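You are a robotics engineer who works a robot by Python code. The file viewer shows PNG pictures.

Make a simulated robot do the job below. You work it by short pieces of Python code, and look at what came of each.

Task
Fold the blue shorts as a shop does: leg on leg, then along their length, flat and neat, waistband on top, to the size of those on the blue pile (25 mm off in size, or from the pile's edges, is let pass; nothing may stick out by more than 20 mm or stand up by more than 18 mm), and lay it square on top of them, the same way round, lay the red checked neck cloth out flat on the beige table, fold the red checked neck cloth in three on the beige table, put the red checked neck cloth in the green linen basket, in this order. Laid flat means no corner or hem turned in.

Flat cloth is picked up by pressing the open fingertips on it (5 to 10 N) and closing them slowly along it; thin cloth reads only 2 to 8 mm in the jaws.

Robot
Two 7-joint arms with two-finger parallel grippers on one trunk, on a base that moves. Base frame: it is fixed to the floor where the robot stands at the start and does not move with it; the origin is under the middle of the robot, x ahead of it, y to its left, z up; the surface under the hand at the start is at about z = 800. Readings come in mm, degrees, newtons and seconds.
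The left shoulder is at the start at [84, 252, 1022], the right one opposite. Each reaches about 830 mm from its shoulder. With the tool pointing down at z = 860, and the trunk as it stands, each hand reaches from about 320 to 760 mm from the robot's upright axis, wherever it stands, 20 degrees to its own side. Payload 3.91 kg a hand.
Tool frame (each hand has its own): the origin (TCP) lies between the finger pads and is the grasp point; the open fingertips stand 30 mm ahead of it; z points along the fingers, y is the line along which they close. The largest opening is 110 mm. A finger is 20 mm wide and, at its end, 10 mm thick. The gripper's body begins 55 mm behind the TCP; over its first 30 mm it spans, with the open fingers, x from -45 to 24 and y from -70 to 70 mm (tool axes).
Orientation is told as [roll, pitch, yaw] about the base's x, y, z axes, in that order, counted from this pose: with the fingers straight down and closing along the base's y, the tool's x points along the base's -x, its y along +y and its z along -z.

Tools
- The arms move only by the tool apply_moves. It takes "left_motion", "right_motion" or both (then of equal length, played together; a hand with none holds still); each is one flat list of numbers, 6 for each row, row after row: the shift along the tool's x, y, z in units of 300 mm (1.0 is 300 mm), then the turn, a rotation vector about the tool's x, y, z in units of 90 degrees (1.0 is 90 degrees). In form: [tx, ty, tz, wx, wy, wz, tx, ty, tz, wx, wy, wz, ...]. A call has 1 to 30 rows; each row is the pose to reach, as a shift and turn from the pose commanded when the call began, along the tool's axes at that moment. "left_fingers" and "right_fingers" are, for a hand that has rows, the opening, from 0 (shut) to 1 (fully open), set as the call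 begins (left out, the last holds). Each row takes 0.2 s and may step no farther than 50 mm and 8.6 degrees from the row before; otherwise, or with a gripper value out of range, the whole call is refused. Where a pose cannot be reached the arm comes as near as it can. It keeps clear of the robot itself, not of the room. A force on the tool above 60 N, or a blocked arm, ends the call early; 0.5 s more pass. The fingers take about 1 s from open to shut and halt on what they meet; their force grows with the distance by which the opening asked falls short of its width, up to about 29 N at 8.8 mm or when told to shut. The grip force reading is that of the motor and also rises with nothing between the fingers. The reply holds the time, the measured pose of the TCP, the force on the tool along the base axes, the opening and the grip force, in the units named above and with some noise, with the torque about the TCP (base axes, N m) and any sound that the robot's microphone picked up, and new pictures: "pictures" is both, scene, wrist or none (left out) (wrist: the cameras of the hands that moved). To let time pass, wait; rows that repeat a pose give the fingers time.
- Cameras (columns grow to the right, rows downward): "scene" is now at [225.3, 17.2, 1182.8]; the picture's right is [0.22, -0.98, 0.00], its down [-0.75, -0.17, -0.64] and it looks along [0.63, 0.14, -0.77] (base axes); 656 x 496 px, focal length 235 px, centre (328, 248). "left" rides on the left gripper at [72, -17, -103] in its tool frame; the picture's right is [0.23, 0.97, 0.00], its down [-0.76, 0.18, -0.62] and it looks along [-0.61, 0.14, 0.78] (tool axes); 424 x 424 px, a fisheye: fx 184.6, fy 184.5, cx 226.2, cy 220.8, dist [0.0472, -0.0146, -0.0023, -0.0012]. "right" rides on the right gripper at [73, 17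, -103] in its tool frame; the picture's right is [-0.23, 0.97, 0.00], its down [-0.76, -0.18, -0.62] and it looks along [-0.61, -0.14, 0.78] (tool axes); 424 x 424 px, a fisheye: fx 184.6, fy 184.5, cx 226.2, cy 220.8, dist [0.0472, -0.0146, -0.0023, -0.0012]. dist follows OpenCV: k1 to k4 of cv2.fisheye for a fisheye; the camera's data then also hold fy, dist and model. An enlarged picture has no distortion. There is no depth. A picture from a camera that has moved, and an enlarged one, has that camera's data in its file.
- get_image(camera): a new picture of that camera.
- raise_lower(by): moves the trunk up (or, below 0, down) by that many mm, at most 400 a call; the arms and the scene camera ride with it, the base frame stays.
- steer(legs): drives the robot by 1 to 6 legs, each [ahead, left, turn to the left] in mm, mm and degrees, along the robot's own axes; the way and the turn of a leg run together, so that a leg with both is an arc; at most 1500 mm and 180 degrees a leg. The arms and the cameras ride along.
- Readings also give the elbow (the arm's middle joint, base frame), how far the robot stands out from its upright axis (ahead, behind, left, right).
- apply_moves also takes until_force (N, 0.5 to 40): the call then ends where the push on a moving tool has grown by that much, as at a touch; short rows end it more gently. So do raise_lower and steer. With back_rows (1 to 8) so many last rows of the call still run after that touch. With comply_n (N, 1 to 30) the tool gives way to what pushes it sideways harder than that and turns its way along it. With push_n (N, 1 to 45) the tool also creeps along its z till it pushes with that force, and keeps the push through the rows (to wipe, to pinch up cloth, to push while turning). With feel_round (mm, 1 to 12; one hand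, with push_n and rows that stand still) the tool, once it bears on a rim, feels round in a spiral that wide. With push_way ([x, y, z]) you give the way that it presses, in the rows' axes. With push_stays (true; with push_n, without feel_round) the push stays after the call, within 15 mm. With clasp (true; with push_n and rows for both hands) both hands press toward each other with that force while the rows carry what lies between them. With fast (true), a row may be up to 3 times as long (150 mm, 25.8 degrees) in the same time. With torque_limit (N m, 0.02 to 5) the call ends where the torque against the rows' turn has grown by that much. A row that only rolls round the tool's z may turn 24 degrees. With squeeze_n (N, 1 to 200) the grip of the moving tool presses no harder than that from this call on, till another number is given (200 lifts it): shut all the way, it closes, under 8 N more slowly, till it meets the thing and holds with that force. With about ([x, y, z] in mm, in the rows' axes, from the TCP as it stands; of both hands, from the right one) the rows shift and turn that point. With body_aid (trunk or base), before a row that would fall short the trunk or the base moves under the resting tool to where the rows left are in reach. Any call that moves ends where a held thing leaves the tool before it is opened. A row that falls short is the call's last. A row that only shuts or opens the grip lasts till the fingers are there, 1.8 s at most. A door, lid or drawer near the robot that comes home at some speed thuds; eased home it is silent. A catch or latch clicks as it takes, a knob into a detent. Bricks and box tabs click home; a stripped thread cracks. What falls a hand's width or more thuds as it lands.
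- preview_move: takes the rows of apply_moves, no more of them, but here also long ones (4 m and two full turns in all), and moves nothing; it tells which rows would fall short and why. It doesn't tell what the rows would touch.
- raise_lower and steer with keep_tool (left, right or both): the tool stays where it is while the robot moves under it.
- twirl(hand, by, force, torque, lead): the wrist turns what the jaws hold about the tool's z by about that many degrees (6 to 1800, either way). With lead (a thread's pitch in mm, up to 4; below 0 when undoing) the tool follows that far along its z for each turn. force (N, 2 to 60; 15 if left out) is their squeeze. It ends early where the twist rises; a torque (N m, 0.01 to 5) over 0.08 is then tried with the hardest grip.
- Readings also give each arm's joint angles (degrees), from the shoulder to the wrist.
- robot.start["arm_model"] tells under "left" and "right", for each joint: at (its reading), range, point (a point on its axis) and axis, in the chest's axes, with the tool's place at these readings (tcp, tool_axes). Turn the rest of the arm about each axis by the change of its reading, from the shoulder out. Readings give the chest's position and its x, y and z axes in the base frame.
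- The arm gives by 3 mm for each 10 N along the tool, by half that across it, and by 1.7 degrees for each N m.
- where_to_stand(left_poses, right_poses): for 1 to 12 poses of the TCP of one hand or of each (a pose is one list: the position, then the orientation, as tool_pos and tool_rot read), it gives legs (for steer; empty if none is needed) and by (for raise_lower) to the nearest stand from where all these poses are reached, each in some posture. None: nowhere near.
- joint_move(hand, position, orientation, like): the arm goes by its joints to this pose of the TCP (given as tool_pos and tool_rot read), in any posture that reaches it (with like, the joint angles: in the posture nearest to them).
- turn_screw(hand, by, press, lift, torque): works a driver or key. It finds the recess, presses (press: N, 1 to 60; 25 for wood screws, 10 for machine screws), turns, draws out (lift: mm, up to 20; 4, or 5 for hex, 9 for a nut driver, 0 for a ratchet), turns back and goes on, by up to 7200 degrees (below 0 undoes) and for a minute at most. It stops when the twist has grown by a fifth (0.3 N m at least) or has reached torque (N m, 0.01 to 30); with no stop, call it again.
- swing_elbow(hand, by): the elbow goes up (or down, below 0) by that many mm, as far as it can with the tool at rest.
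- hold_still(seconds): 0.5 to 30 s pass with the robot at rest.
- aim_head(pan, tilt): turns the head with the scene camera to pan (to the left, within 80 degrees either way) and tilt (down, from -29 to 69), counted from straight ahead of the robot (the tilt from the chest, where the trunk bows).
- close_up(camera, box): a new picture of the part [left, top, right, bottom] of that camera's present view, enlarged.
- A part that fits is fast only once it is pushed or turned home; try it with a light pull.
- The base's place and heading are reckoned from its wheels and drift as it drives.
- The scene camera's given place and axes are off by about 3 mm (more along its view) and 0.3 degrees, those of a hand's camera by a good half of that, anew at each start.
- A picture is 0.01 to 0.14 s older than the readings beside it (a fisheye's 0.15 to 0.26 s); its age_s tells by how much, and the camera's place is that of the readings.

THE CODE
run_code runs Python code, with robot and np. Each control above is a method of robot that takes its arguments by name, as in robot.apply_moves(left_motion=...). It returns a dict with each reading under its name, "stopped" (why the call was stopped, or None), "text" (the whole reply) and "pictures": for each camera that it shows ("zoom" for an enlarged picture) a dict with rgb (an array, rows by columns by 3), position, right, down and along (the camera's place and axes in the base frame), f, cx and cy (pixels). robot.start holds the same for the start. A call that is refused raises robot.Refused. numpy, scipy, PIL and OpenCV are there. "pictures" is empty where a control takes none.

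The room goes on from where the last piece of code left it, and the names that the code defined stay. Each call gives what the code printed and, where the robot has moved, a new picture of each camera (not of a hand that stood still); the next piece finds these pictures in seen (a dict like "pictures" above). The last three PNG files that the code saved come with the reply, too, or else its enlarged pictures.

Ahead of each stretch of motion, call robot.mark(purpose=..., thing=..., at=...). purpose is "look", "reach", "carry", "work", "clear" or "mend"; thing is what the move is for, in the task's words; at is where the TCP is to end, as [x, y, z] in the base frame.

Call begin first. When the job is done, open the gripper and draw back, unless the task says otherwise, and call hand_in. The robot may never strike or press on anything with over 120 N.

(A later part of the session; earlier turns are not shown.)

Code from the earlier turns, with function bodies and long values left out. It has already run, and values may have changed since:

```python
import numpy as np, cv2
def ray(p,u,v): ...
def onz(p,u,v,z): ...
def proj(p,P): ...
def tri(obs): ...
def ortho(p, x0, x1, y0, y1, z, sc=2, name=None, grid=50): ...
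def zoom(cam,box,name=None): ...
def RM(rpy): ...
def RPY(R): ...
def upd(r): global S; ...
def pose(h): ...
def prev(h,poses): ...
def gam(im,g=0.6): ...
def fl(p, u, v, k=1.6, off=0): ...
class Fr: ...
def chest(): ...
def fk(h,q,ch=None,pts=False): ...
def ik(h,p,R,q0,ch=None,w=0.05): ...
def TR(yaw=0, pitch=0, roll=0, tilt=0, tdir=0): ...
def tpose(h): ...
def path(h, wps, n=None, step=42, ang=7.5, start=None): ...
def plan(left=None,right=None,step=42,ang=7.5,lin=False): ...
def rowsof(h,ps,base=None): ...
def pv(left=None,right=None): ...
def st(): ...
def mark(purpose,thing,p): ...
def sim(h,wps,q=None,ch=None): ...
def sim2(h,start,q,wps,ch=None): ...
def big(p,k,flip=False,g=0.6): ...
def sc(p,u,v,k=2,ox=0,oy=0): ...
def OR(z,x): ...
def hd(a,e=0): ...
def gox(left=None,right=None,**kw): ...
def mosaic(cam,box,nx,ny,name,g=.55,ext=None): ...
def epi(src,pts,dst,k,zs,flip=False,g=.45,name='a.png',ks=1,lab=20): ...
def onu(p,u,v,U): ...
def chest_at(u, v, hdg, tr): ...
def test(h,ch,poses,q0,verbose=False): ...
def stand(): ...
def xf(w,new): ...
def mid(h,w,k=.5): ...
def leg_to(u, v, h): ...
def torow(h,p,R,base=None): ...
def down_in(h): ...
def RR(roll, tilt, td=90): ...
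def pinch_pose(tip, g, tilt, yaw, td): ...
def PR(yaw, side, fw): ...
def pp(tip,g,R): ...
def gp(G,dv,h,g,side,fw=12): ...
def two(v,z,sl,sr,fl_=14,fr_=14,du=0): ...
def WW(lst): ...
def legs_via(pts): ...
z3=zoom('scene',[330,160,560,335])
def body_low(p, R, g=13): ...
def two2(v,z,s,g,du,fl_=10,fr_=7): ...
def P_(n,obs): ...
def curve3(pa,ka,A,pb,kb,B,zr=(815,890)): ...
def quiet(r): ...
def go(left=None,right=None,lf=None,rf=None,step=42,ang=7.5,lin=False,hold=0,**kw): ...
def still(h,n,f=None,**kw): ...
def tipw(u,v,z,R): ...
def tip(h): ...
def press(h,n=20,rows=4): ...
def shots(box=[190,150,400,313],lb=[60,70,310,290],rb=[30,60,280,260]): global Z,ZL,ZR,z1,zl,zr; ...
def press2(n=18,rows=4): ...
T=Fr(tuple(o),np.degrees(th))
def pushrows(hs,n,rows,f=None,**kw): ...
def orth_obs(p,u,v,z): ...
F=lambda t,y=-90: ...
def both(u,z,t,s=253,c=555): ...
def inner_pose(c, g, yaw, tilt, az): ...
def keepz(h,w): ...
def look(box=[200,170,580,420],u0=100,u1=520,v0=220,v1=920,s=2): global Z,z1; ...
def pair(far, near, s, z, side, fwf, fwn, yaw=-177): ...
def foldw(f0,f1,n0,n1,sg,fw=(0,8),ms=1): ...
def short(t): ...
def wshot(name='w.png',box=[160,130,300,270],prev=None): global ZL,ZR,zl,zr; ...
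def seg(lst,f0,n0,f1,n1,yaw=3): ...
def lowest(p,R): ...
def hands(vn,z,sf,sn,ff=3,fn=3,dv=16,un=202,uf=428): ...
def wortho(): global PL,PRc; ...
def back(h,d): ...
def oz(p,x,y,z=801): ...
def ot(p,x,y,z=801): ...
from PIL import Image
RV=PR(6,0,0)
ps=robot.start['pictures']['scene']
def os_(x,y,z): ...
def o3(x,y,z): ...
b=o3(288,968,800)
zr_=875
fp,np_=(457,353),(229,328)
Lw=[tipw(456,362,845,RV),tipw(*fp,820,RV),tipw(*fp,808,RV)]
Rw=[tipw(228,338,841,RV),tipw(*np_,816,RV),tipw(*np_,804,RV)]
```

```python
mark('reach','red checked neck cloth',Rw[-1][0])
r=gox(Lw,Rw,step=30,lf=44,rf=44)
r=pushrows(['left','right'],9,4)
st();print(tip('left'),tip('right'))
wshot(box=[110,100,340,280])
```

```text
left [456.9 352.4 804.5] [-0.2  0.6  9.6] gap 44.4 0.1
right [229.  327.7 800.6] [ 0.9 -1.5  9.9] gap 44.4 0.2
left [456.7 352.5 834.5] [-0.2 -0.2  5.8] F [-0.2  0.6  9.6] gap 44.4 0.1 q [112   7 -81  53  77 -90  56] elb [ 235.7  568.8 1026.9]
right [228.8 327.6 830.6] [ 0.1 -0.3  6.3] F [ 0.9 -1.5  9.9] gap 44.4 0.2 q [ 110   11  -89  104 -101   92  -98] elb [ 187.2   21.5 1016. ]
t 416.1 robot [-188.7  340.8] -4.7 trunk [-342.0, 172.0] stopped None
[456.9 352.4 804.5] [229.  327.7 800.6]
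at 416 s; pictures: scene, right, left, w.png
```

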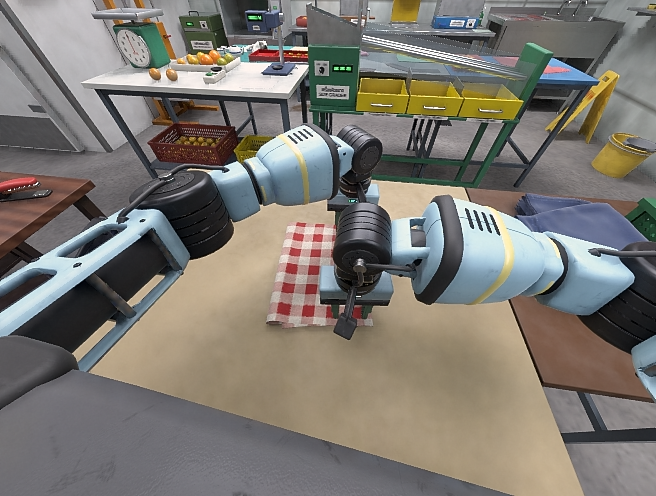

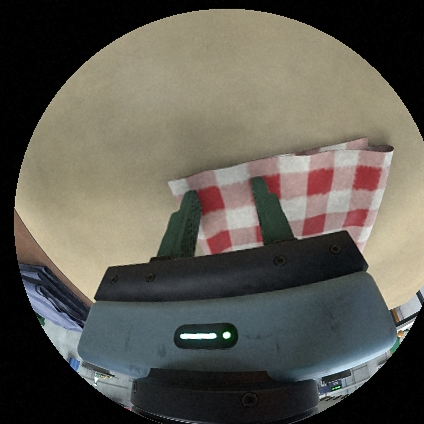

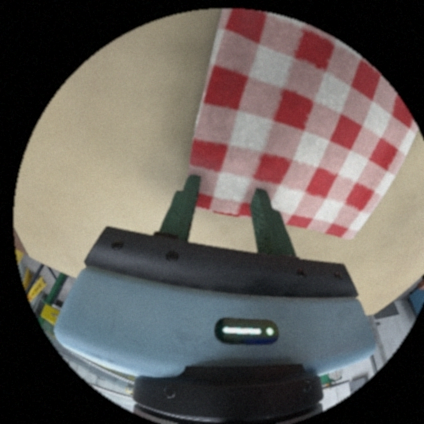

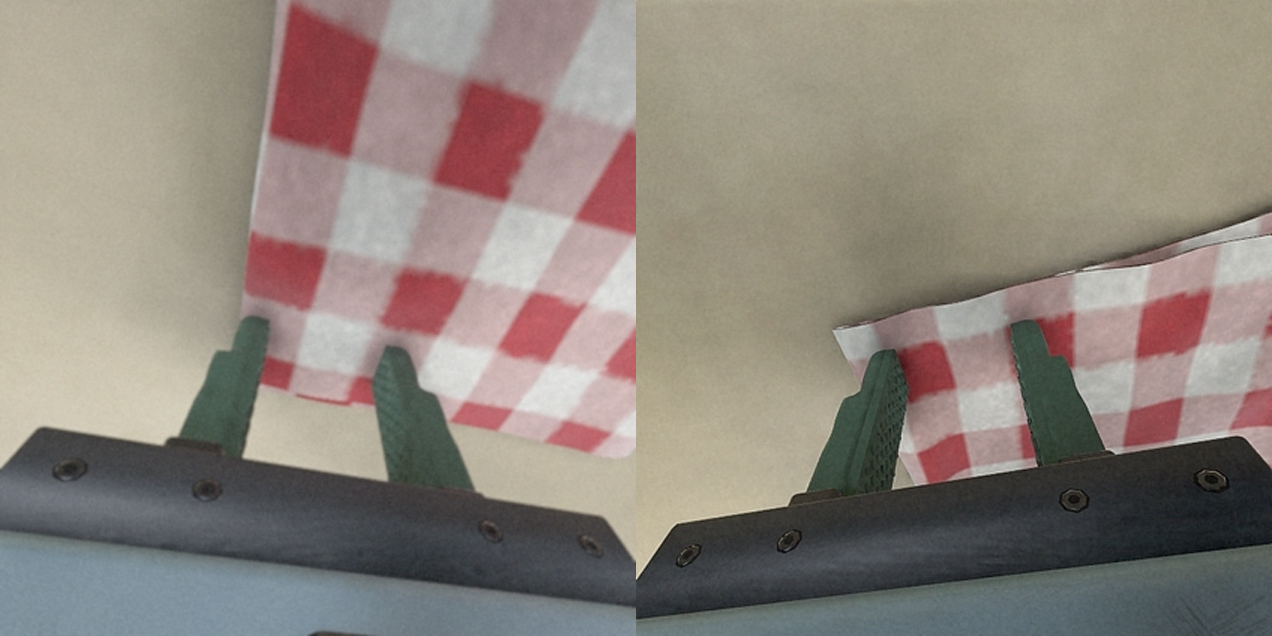

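```python
r=pushrows(['left','right'],8,7,f=0,squeeze_n=25)
st();print(tip('left'),tip('right'))
wshot(box=[140,110,320,260])
look(box=[200,170,460,400],u0=120,u1=520,v0=220,v1=620,s=2.5)
```

```text
left [456.3 351.6 804.6] [-1.8 -1.7  8. ] gap 2.4 29.2
right [228.7 328.2 800.8] [-0.   1.   6.3] gap 2.4 29.3
left [456.3 351.6 834.6] [-0.1 -0.1  5.9] F [-1.8 -1.7  8. ] gap 2.4 29.2 q [112   6 -80  52  77 -91  56] elb [ 236.7  567.8 1027.1]
right [228.6 328.2 830.8] [ 0.  -0.2  6.4] F [-0.   1.   6.3] gap 2.4 29.3 q [ 110   11  -89  104 -101   92  -98] elb [ 187.2   22.2 1017.1]
t 419.4 robot [-188.7  340.8] -4.7 trunk [-342.0, 172.0] stopped None
[456.3 351.6 804.6] [228.7 328.2 800.8]
at 419 s; pictures: scene, right, left, w.png, z1.png, o.png
```

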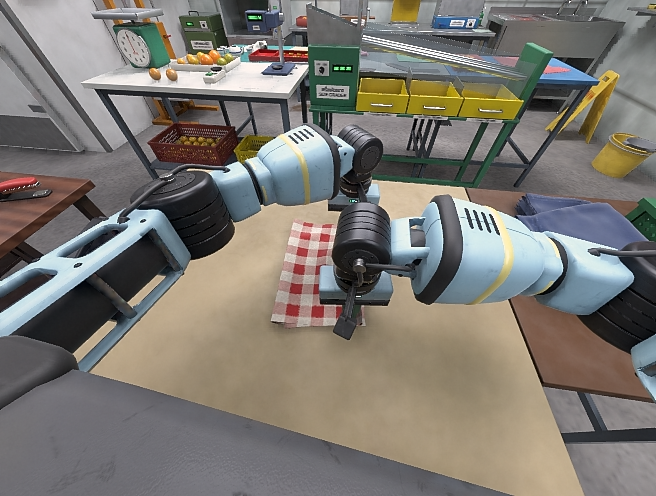

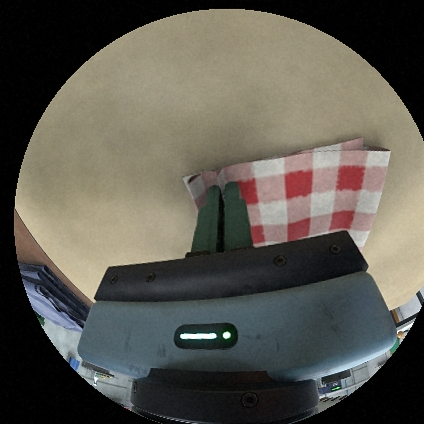

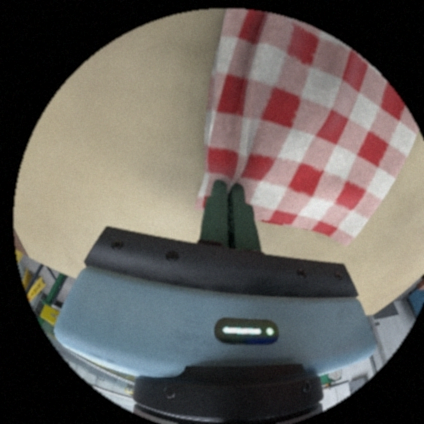

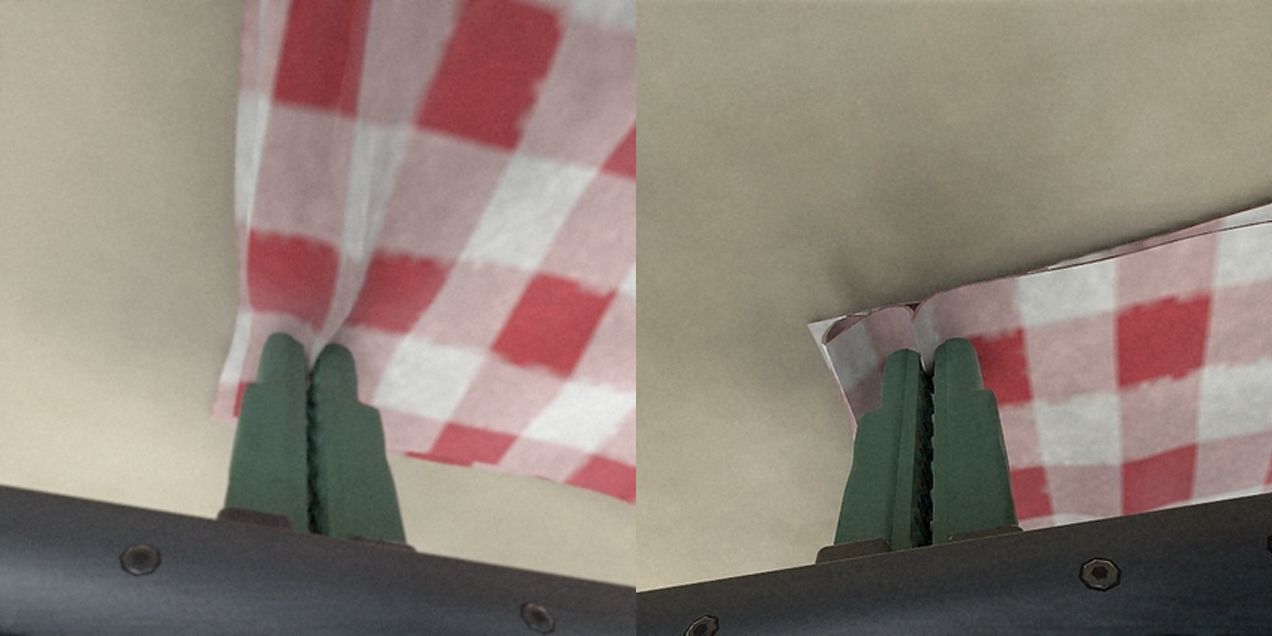

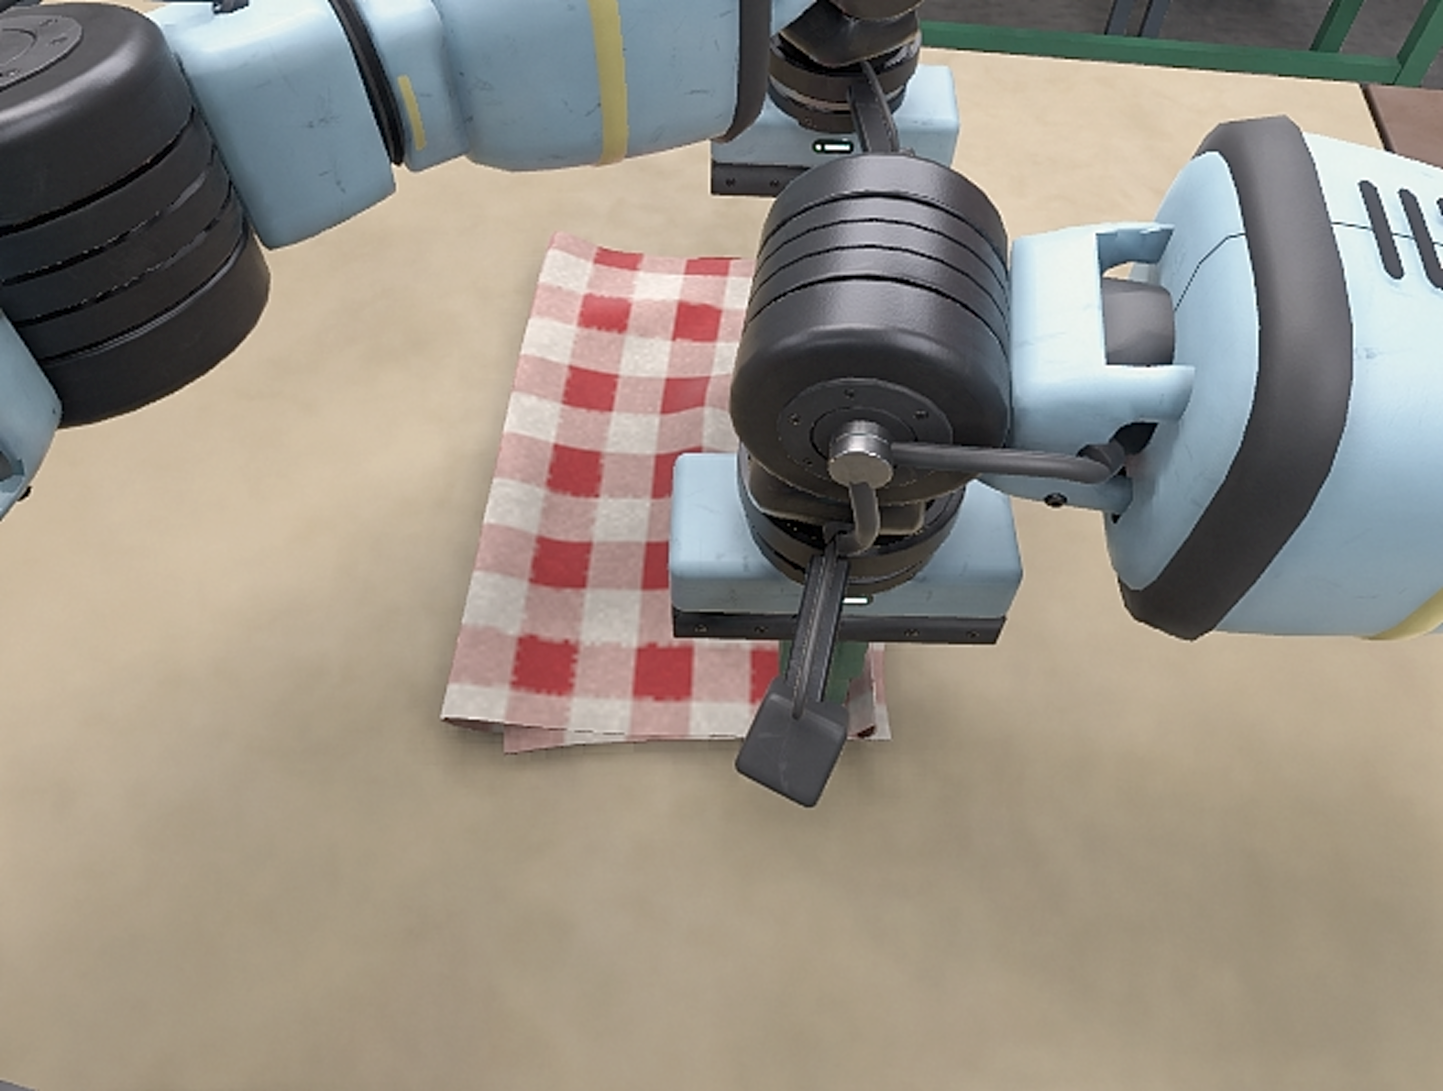

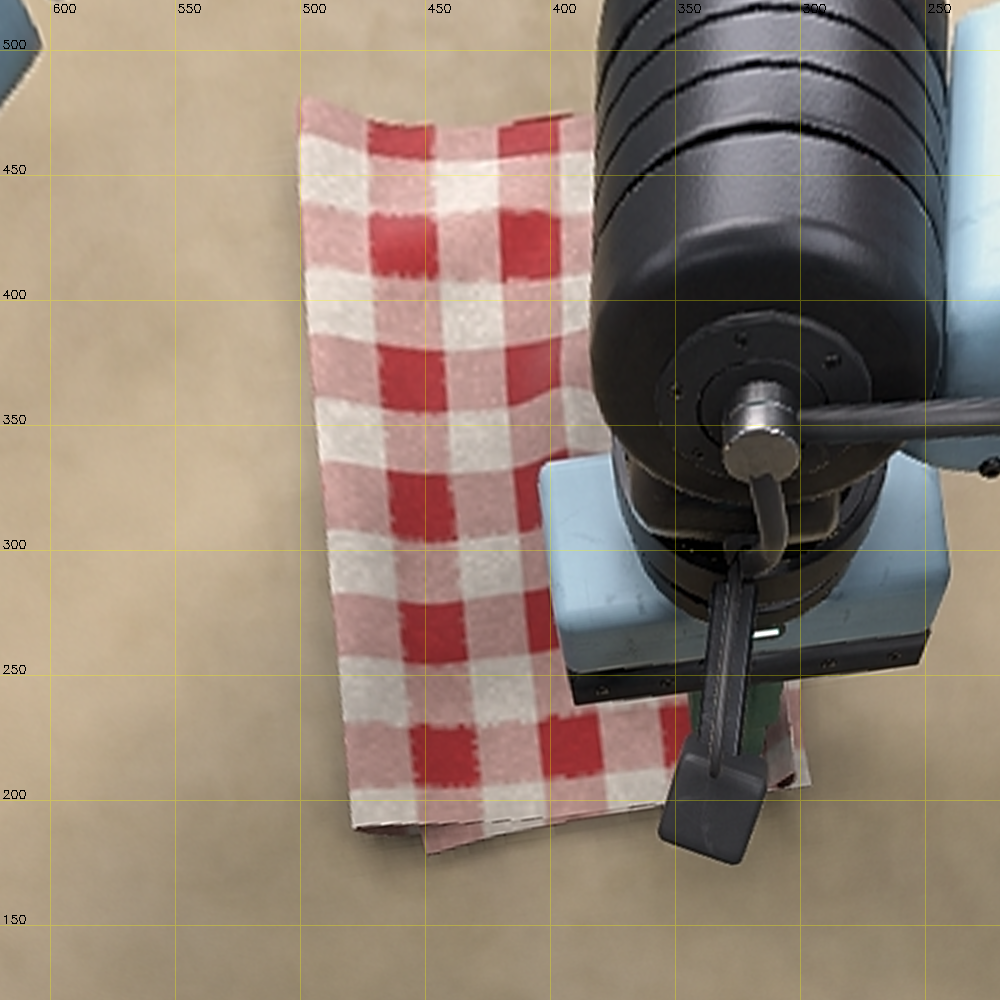

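```python
mark('mend','red checked neck cloth',tipw(229,328,801,RV)[0])
r=pushrows(['left','right'],7,6,f=44,squeeze_n=200)
st();print(tip('left'),tip('right'))
Lw=[tipw(456,354,830,RV),tipw(448,420,880,PR(6,-1,0))]
Rw=[tipw(229,330,826,RV),tipw(222,396,876,PR(6,-1,0))]
r=gox(Lw,Rw,step=30)
st()
look(box=[200,170,460,400],u0=120,u1=520,v0=220,v1=620,s=2.5);wortho()
```

```text
left [456.3 352.6 804.4] [0.1 0.3 7.3] gap 43.0 0.1
right [229.1 328.6 800.6] [0.2 0.8 7. ] gap 43.0 0.1
left [456.1 352.7 834.4] [-0.2 -0.4  5.8] F [0.1 0.3 7.3] gap 43.0 0.1 q [112   7 -80  53  77 -90  56] elb [ 236.2  569.9 1026. ]
right [228.9 328.5 830.6] [ 0.2 -0.5  6.4] F [0.2 0.8 7. ] gap 43.0 0.1 q [ 110   11  -89  104 -101   91  -98] elb [ 187.    21.5 1016. ]
t 421.2 robot [-188.7  340.8] -4.7 trunk [-342.0, 172.0] stopped None
[456.3 352.6 804.4] [229.1 328.6 800.6]
left [448.6 420.7 908.4] [-0.7  0.2  5.8] F [-0.7 -0.5  0.4] gap 43.8 0.1 q [116  19 -77  67  82 -98  57] elb [ 235.6  642.3 1056.9]
right [222.2 396.8 904.2] [-1.2  0.4  5.8] F [-0.2 -0.3 -0.1] gap 43.8 0.1 q [117  -1 -84  95 -93  98 -95] elb [ 198.2   95.5 1059. ]
t 422.5 robot [-188.8  340.9] -4.7 trunk [-342.0, 172.0] stopped None
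at 422 s; pictures: scene, right, left, z1.png, o.png, w.png
```

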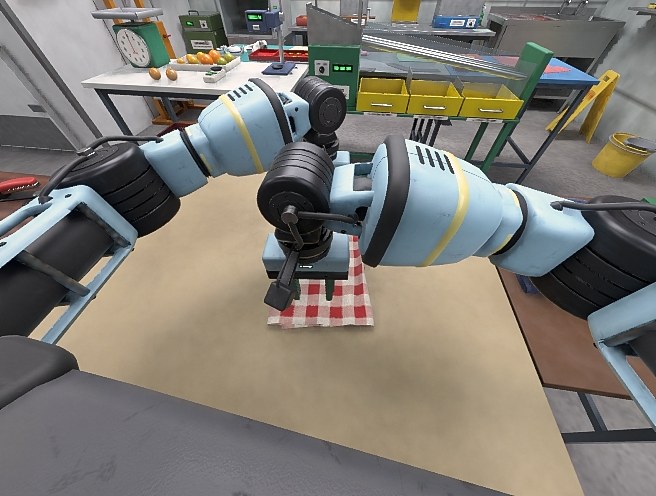

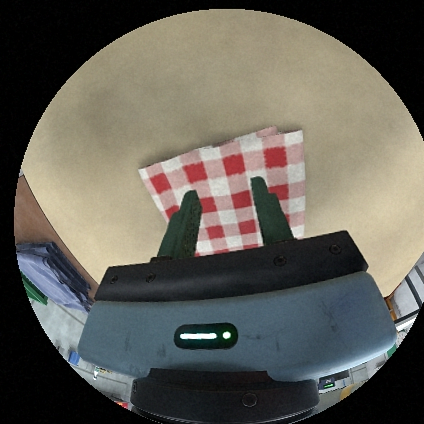

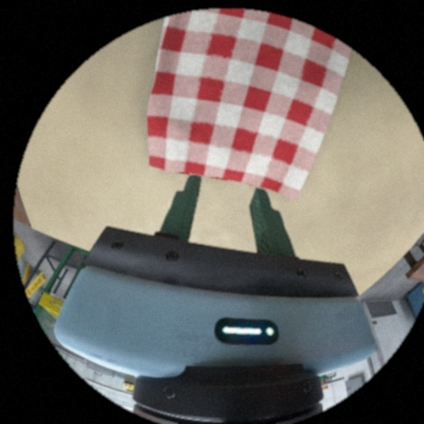

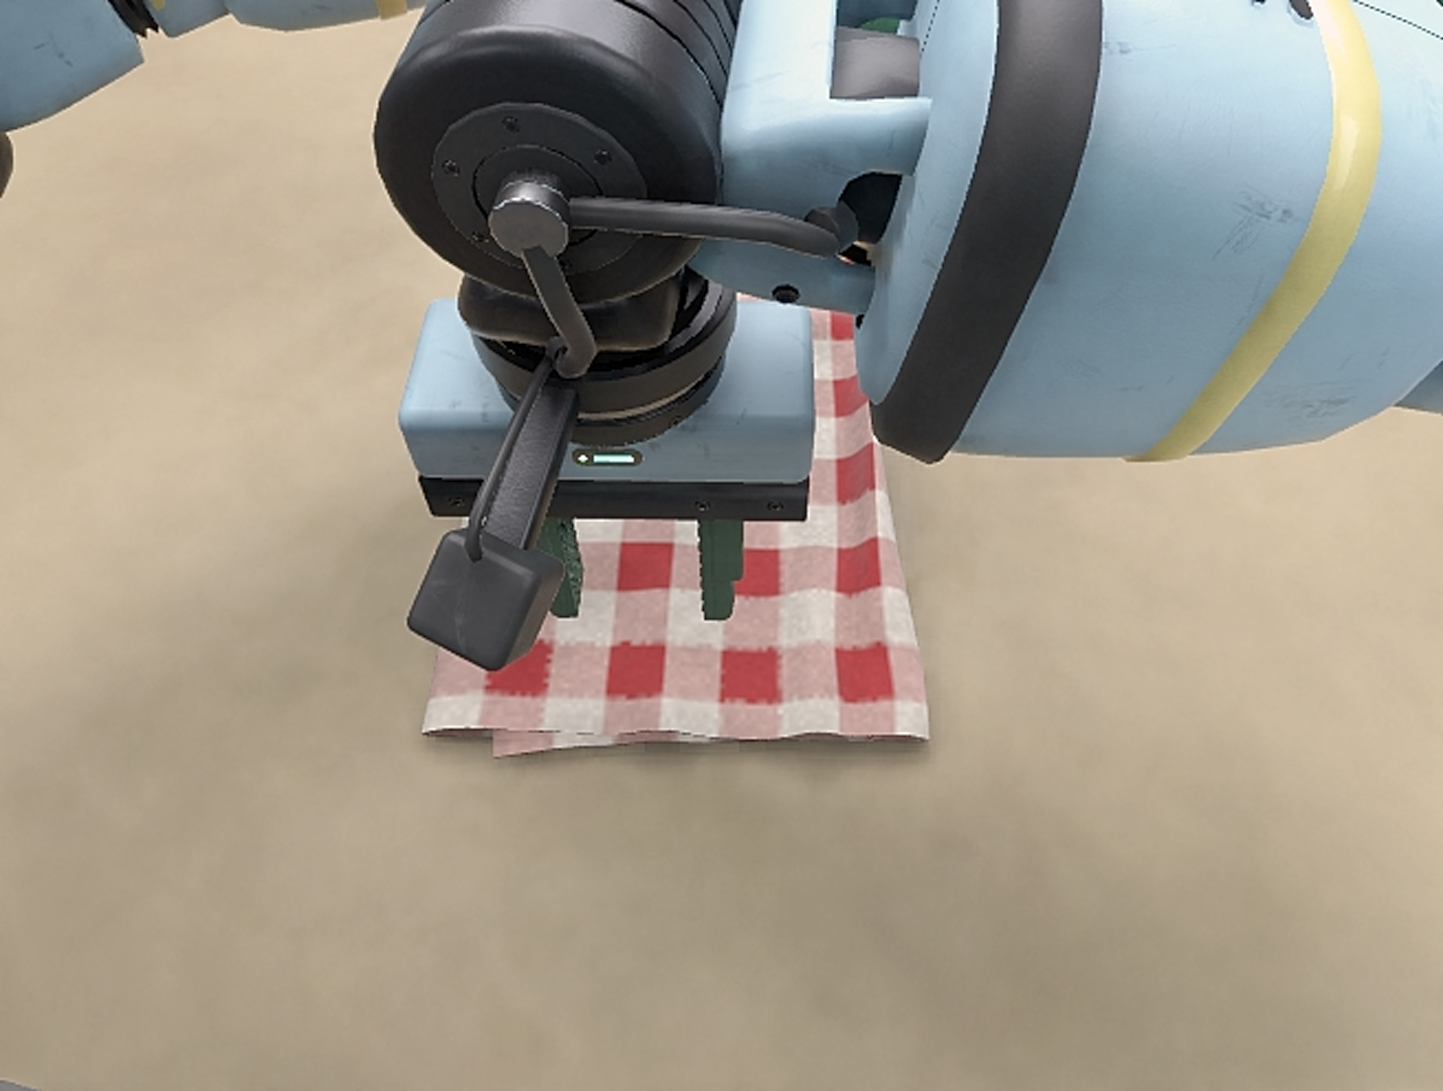

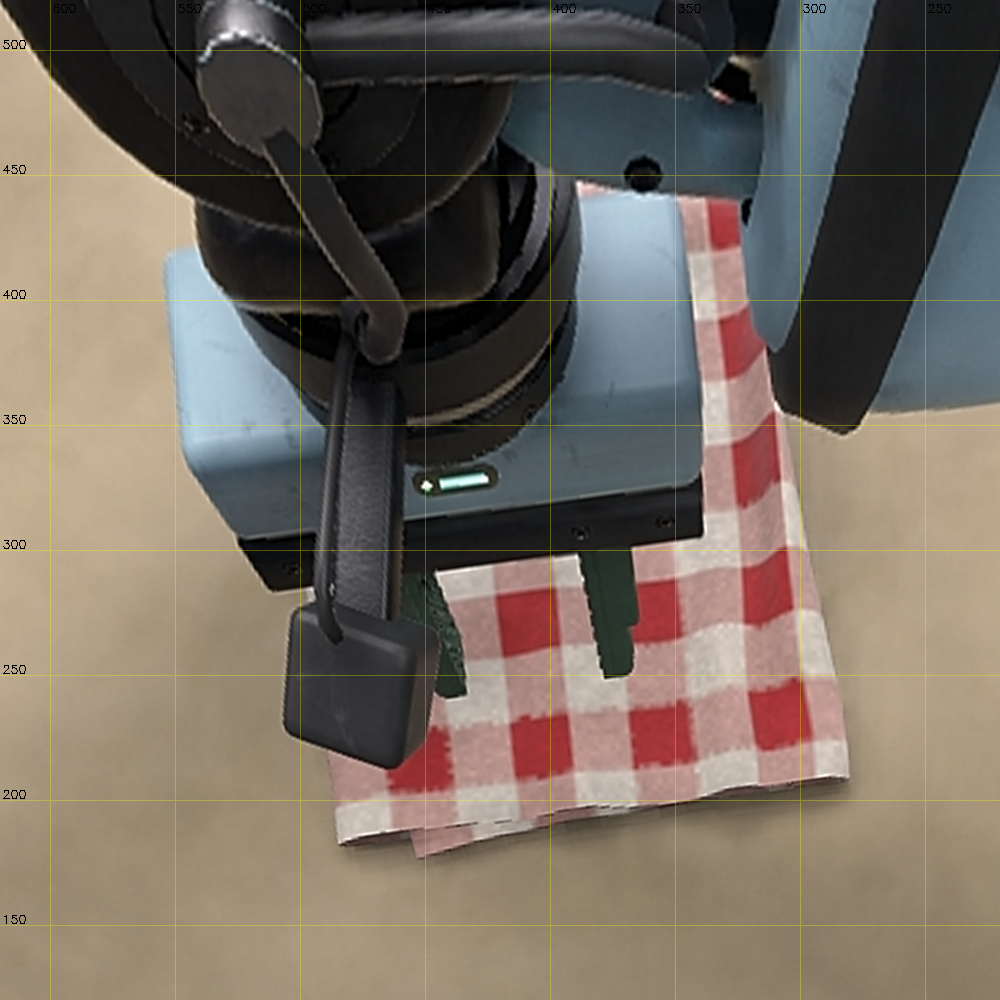

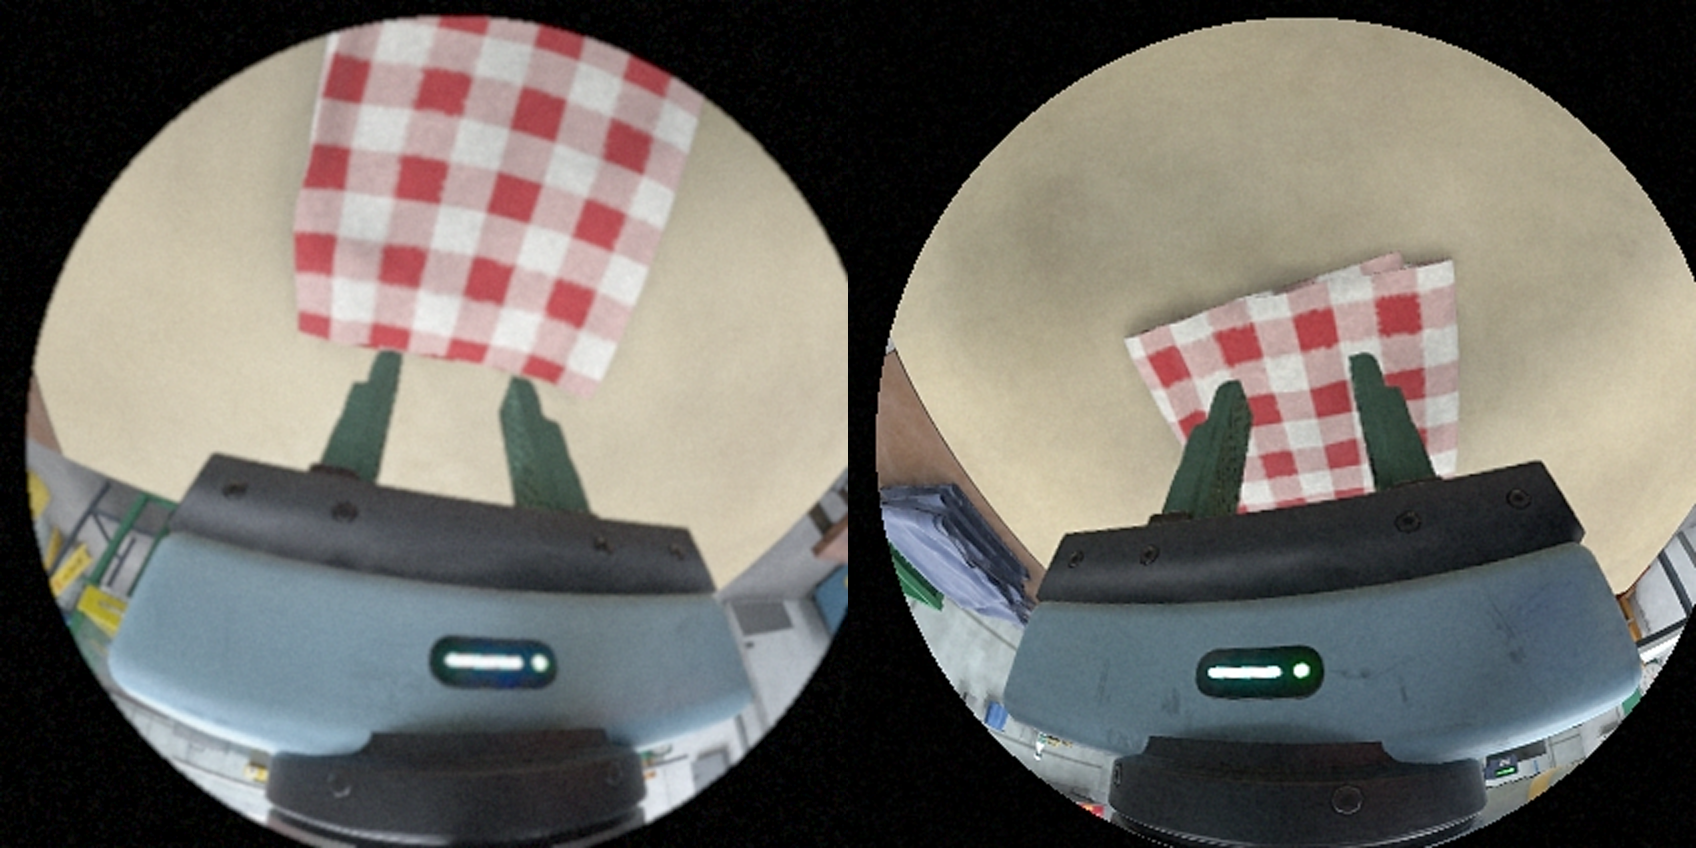

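```python
pl=robot.get_image(camera='left')['pictures']['left']; pr=robot.get_image(camera='right')['pictures']['right']
print('far: corner',ot(pl,596/2,397/2,808),'fold',ot(pl,626/2,332/2,808),ot(pl,668/2,208/2,808),'right corner',ot(pl,299/2,331/2,808))
print('near: corner',ot(pr,(1453-848)/2,261/2,801),'fold',ot(pr,(1457-848)/2,335/2,801),ot(pr,(1459-848)/2,425/2,803),'inner',ot(pr,(1398-848)/2,253/2,799),'right corner',ot(pr,(1126-848)/2,338/2,802))
```

```text
far: corner [462.7 526.  808. ] fold [414.4 520.4 808. ] [336.3 506.8 808. ] right corner [480.1 332.  808. ]
near: corner [192.8 483.7 801. ] fold [239.1 488.6 801. ] [307.4 496.8 803. ] inner [187.7 452.1 799. ] right corner [214.9 282.8 802. ]
at 422 s; pictures: none, as the robot has not moved
```

```python
RT=PR(6,-2,0)
mark('reach','red checked neck cloth',tipw(215,458,800,RT)[0])
Lw=[tipw(442,486,840,RT),tipw(441,494,818,RT),tipw(441,494,808,RT)]
Rw=[tipw(216,452,836,RT),tipw(215,458,814,RT),tipw(215,458,804,RT)]
print(pv(Lw,Rw))
r=gox(Lw,Rw,step=30,lf=70,rf=70)
tq0={h:np.array(r[h+'_ft_torque']) for h in ('left','right')}
r=pushrows(['left','right'],8,5)
def share(r):
    for h in ('left','right'):
        d=np.array(r[h+'_ft_torque'])-tq0[h]
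        a=np.radians(10.82+6);ax=np.array([np.cos(a),np.sin(a),0])
        print(h,'torque about u',round(d@ax,3),'Fz',r[h+'_wrist_force'][2],'gap',r[h+'_finger_gap'],' outer-inner N',round(d@ax/((r[h+'_finger_gap']/2+5)/1000),1))
share(r)
st();print(tip('left'),tip('right'))
wshot(box=[110,100,340,280])
```

```text
every row is in reach
left [441.  493.4 803.5] [-1.1  1.   7.9] gap 69.6 0.1
right [215.2 456.9 798.7] [ 0.7 -0.1  7.6] gap 69.6 0.0
left torque about u -0.247 Fz 7.9 gap 69.6  outer-inner N -6.2
right torque about u -0.136 Fz 7.6 gap 69.6  outer-inner N -3.4
left [440.8 494.6 833.5] [-2.2  0.   6.1] F [-1.1  1.   7.9] gap 69.6 0.1 q [107  31 -76  75  78 -91  53] elb [ 211.4  707.8 1013.1]
right [215.2 458.2 828.7] [-2.4  0.2  6.3] F [ 0.7 -0.1  7.6] gap 69.6 0.0 q [112 -12 -91  82 -99  92 -96] elb [ 187.1  158.9 1025. ]
t 424.8 robot [-188.7  340.8] -4.7 trunk [-342.0, 172.0] stopped None
[441.  493.4 803.5] [215.2 456.9 798.7]
at 425 s; pictures: scene, right, left, w.png
```

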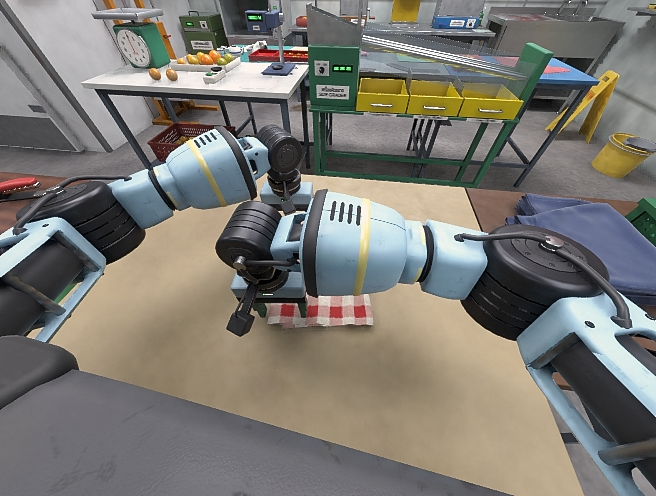

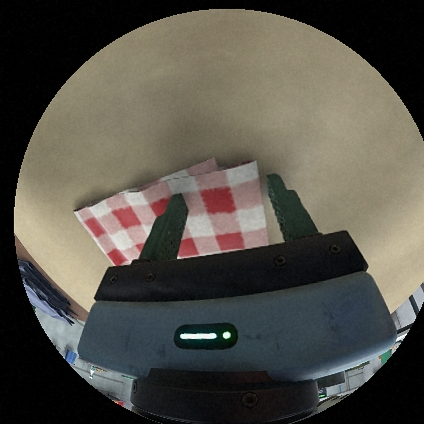

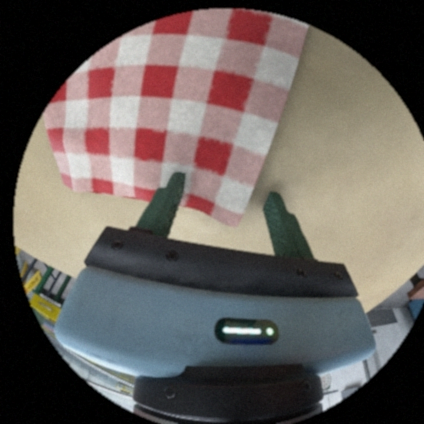

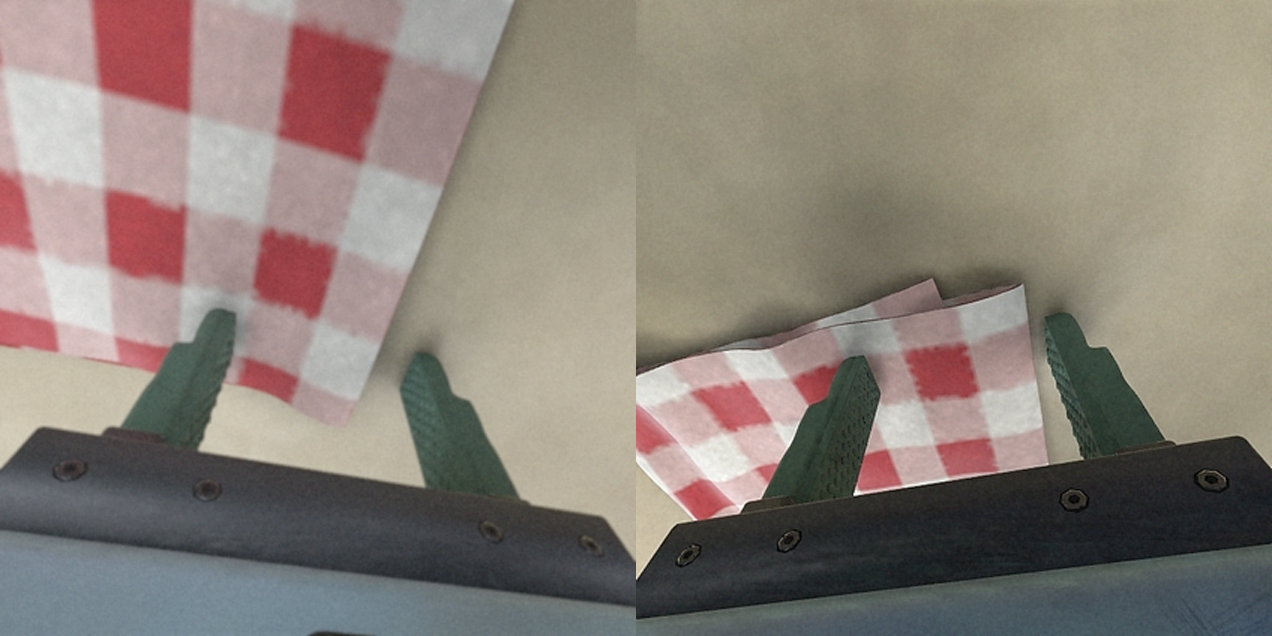

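```python
def pinpush(dg,side,n,f,**kw):
    W={}
    for h in ('left','right'):
        t0=tip(h);W[h]=[]
        p,R=tpose(h)
        s0=np.degrees(np.arcsin(R[1,2])) if False else None
        for k in range(1,n+1):
            d=dg/2*k/n
            W[h].append(tipw(t0[0]+d*np.sin(np.radians(6)),t0[1]-d*np.cos(np.radians(6)),t0[2],PR(6,side[0]+(side[1]-side[0])*k/n,0)))
    return gox(W['left'],W['right'],lf=f,rf=f,push_n=8,hold=1,step=5,**kw)
r=pinpush(34,(-2.3,-4.2),2,36)
share(r);st();print(tip('left'),tip('right'))
wshot(box=[130,100,320,260])
```

```text
left torque about u -0.063 Fz 6.0 gap 35.3  outer-inner N -2.8
right torque about u -0.159 Fz 7.7 gap 35.7  outer-inner N -7.0
left [442.8 478.6 833.7] [-4.1  0.5  6.3] F [-0.9  0.2  6. ] gap 35.3 0.1 q [107  29 -75  74  79 -91  54] elb [ 213.8  698.4 1010.1]
right [216.9 443.3 828.8] [-3.7  0.5  5.9] F [-0.5  0.7  7.7] gap 35.7 0.2 q [112 -10 -91  84 -99  93 -96] elb [ 189.   148.1 1026.1]
t 427.0 robot [-188.7  340.8] -4.7 trunk [-342.0, 172.0] stopped None
[442.8 476.5 803.8] [216.9 441.4 798.9]
at 427 s; pictures: scene, right, left, w.png
```

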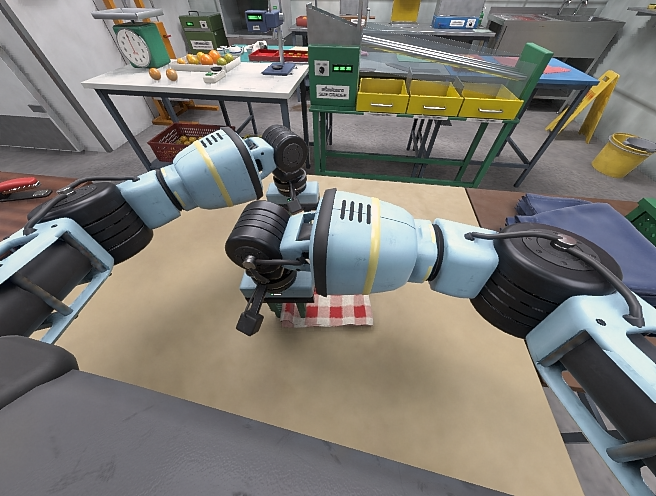

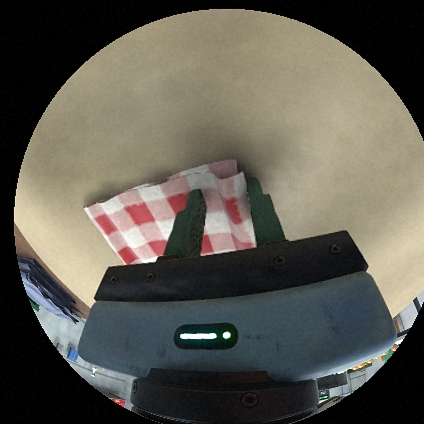

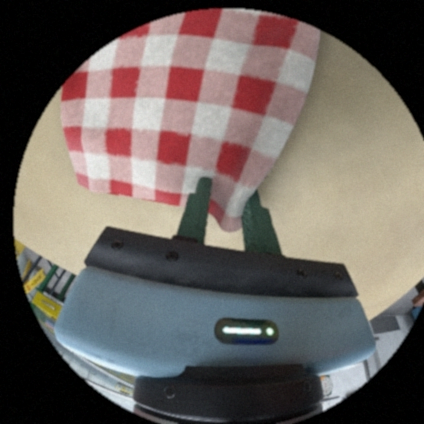

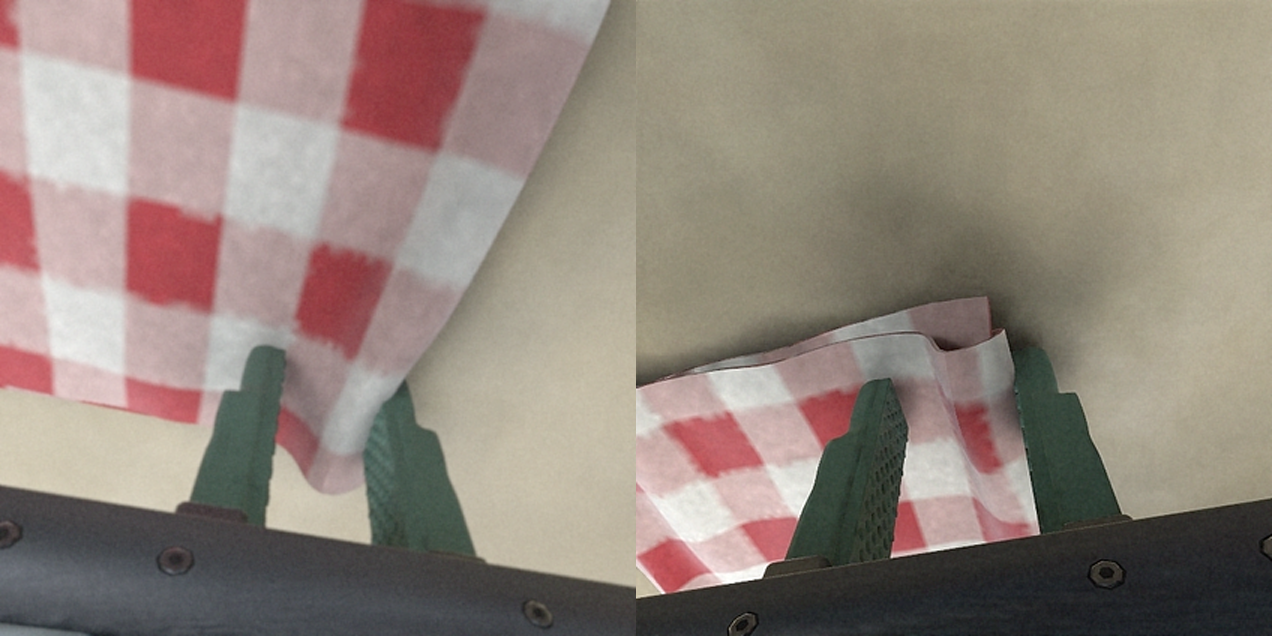

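```python
za=robot.close_up(camera='scene',box=[255,285,385,345])['pictures']['zoom']
zb=robot.close_up(camera='scene',box=[262,292,322,337])['pictures']['zoom']
zc=robot.close_up(camera='right',box=[190,145,270,225])['pictures']['zoom']
for n,z in (('a.png',za),('b.png',zb),('c.png',zc)):
    im=Image.fromarray(gam(z['rgb']) if False else z['rgb']);im.resize((im.width*2,im.height*2),Image.LANCZOS).save(n)
```

```text
at 427 s; pictures: a.png, b.png, c.png
```

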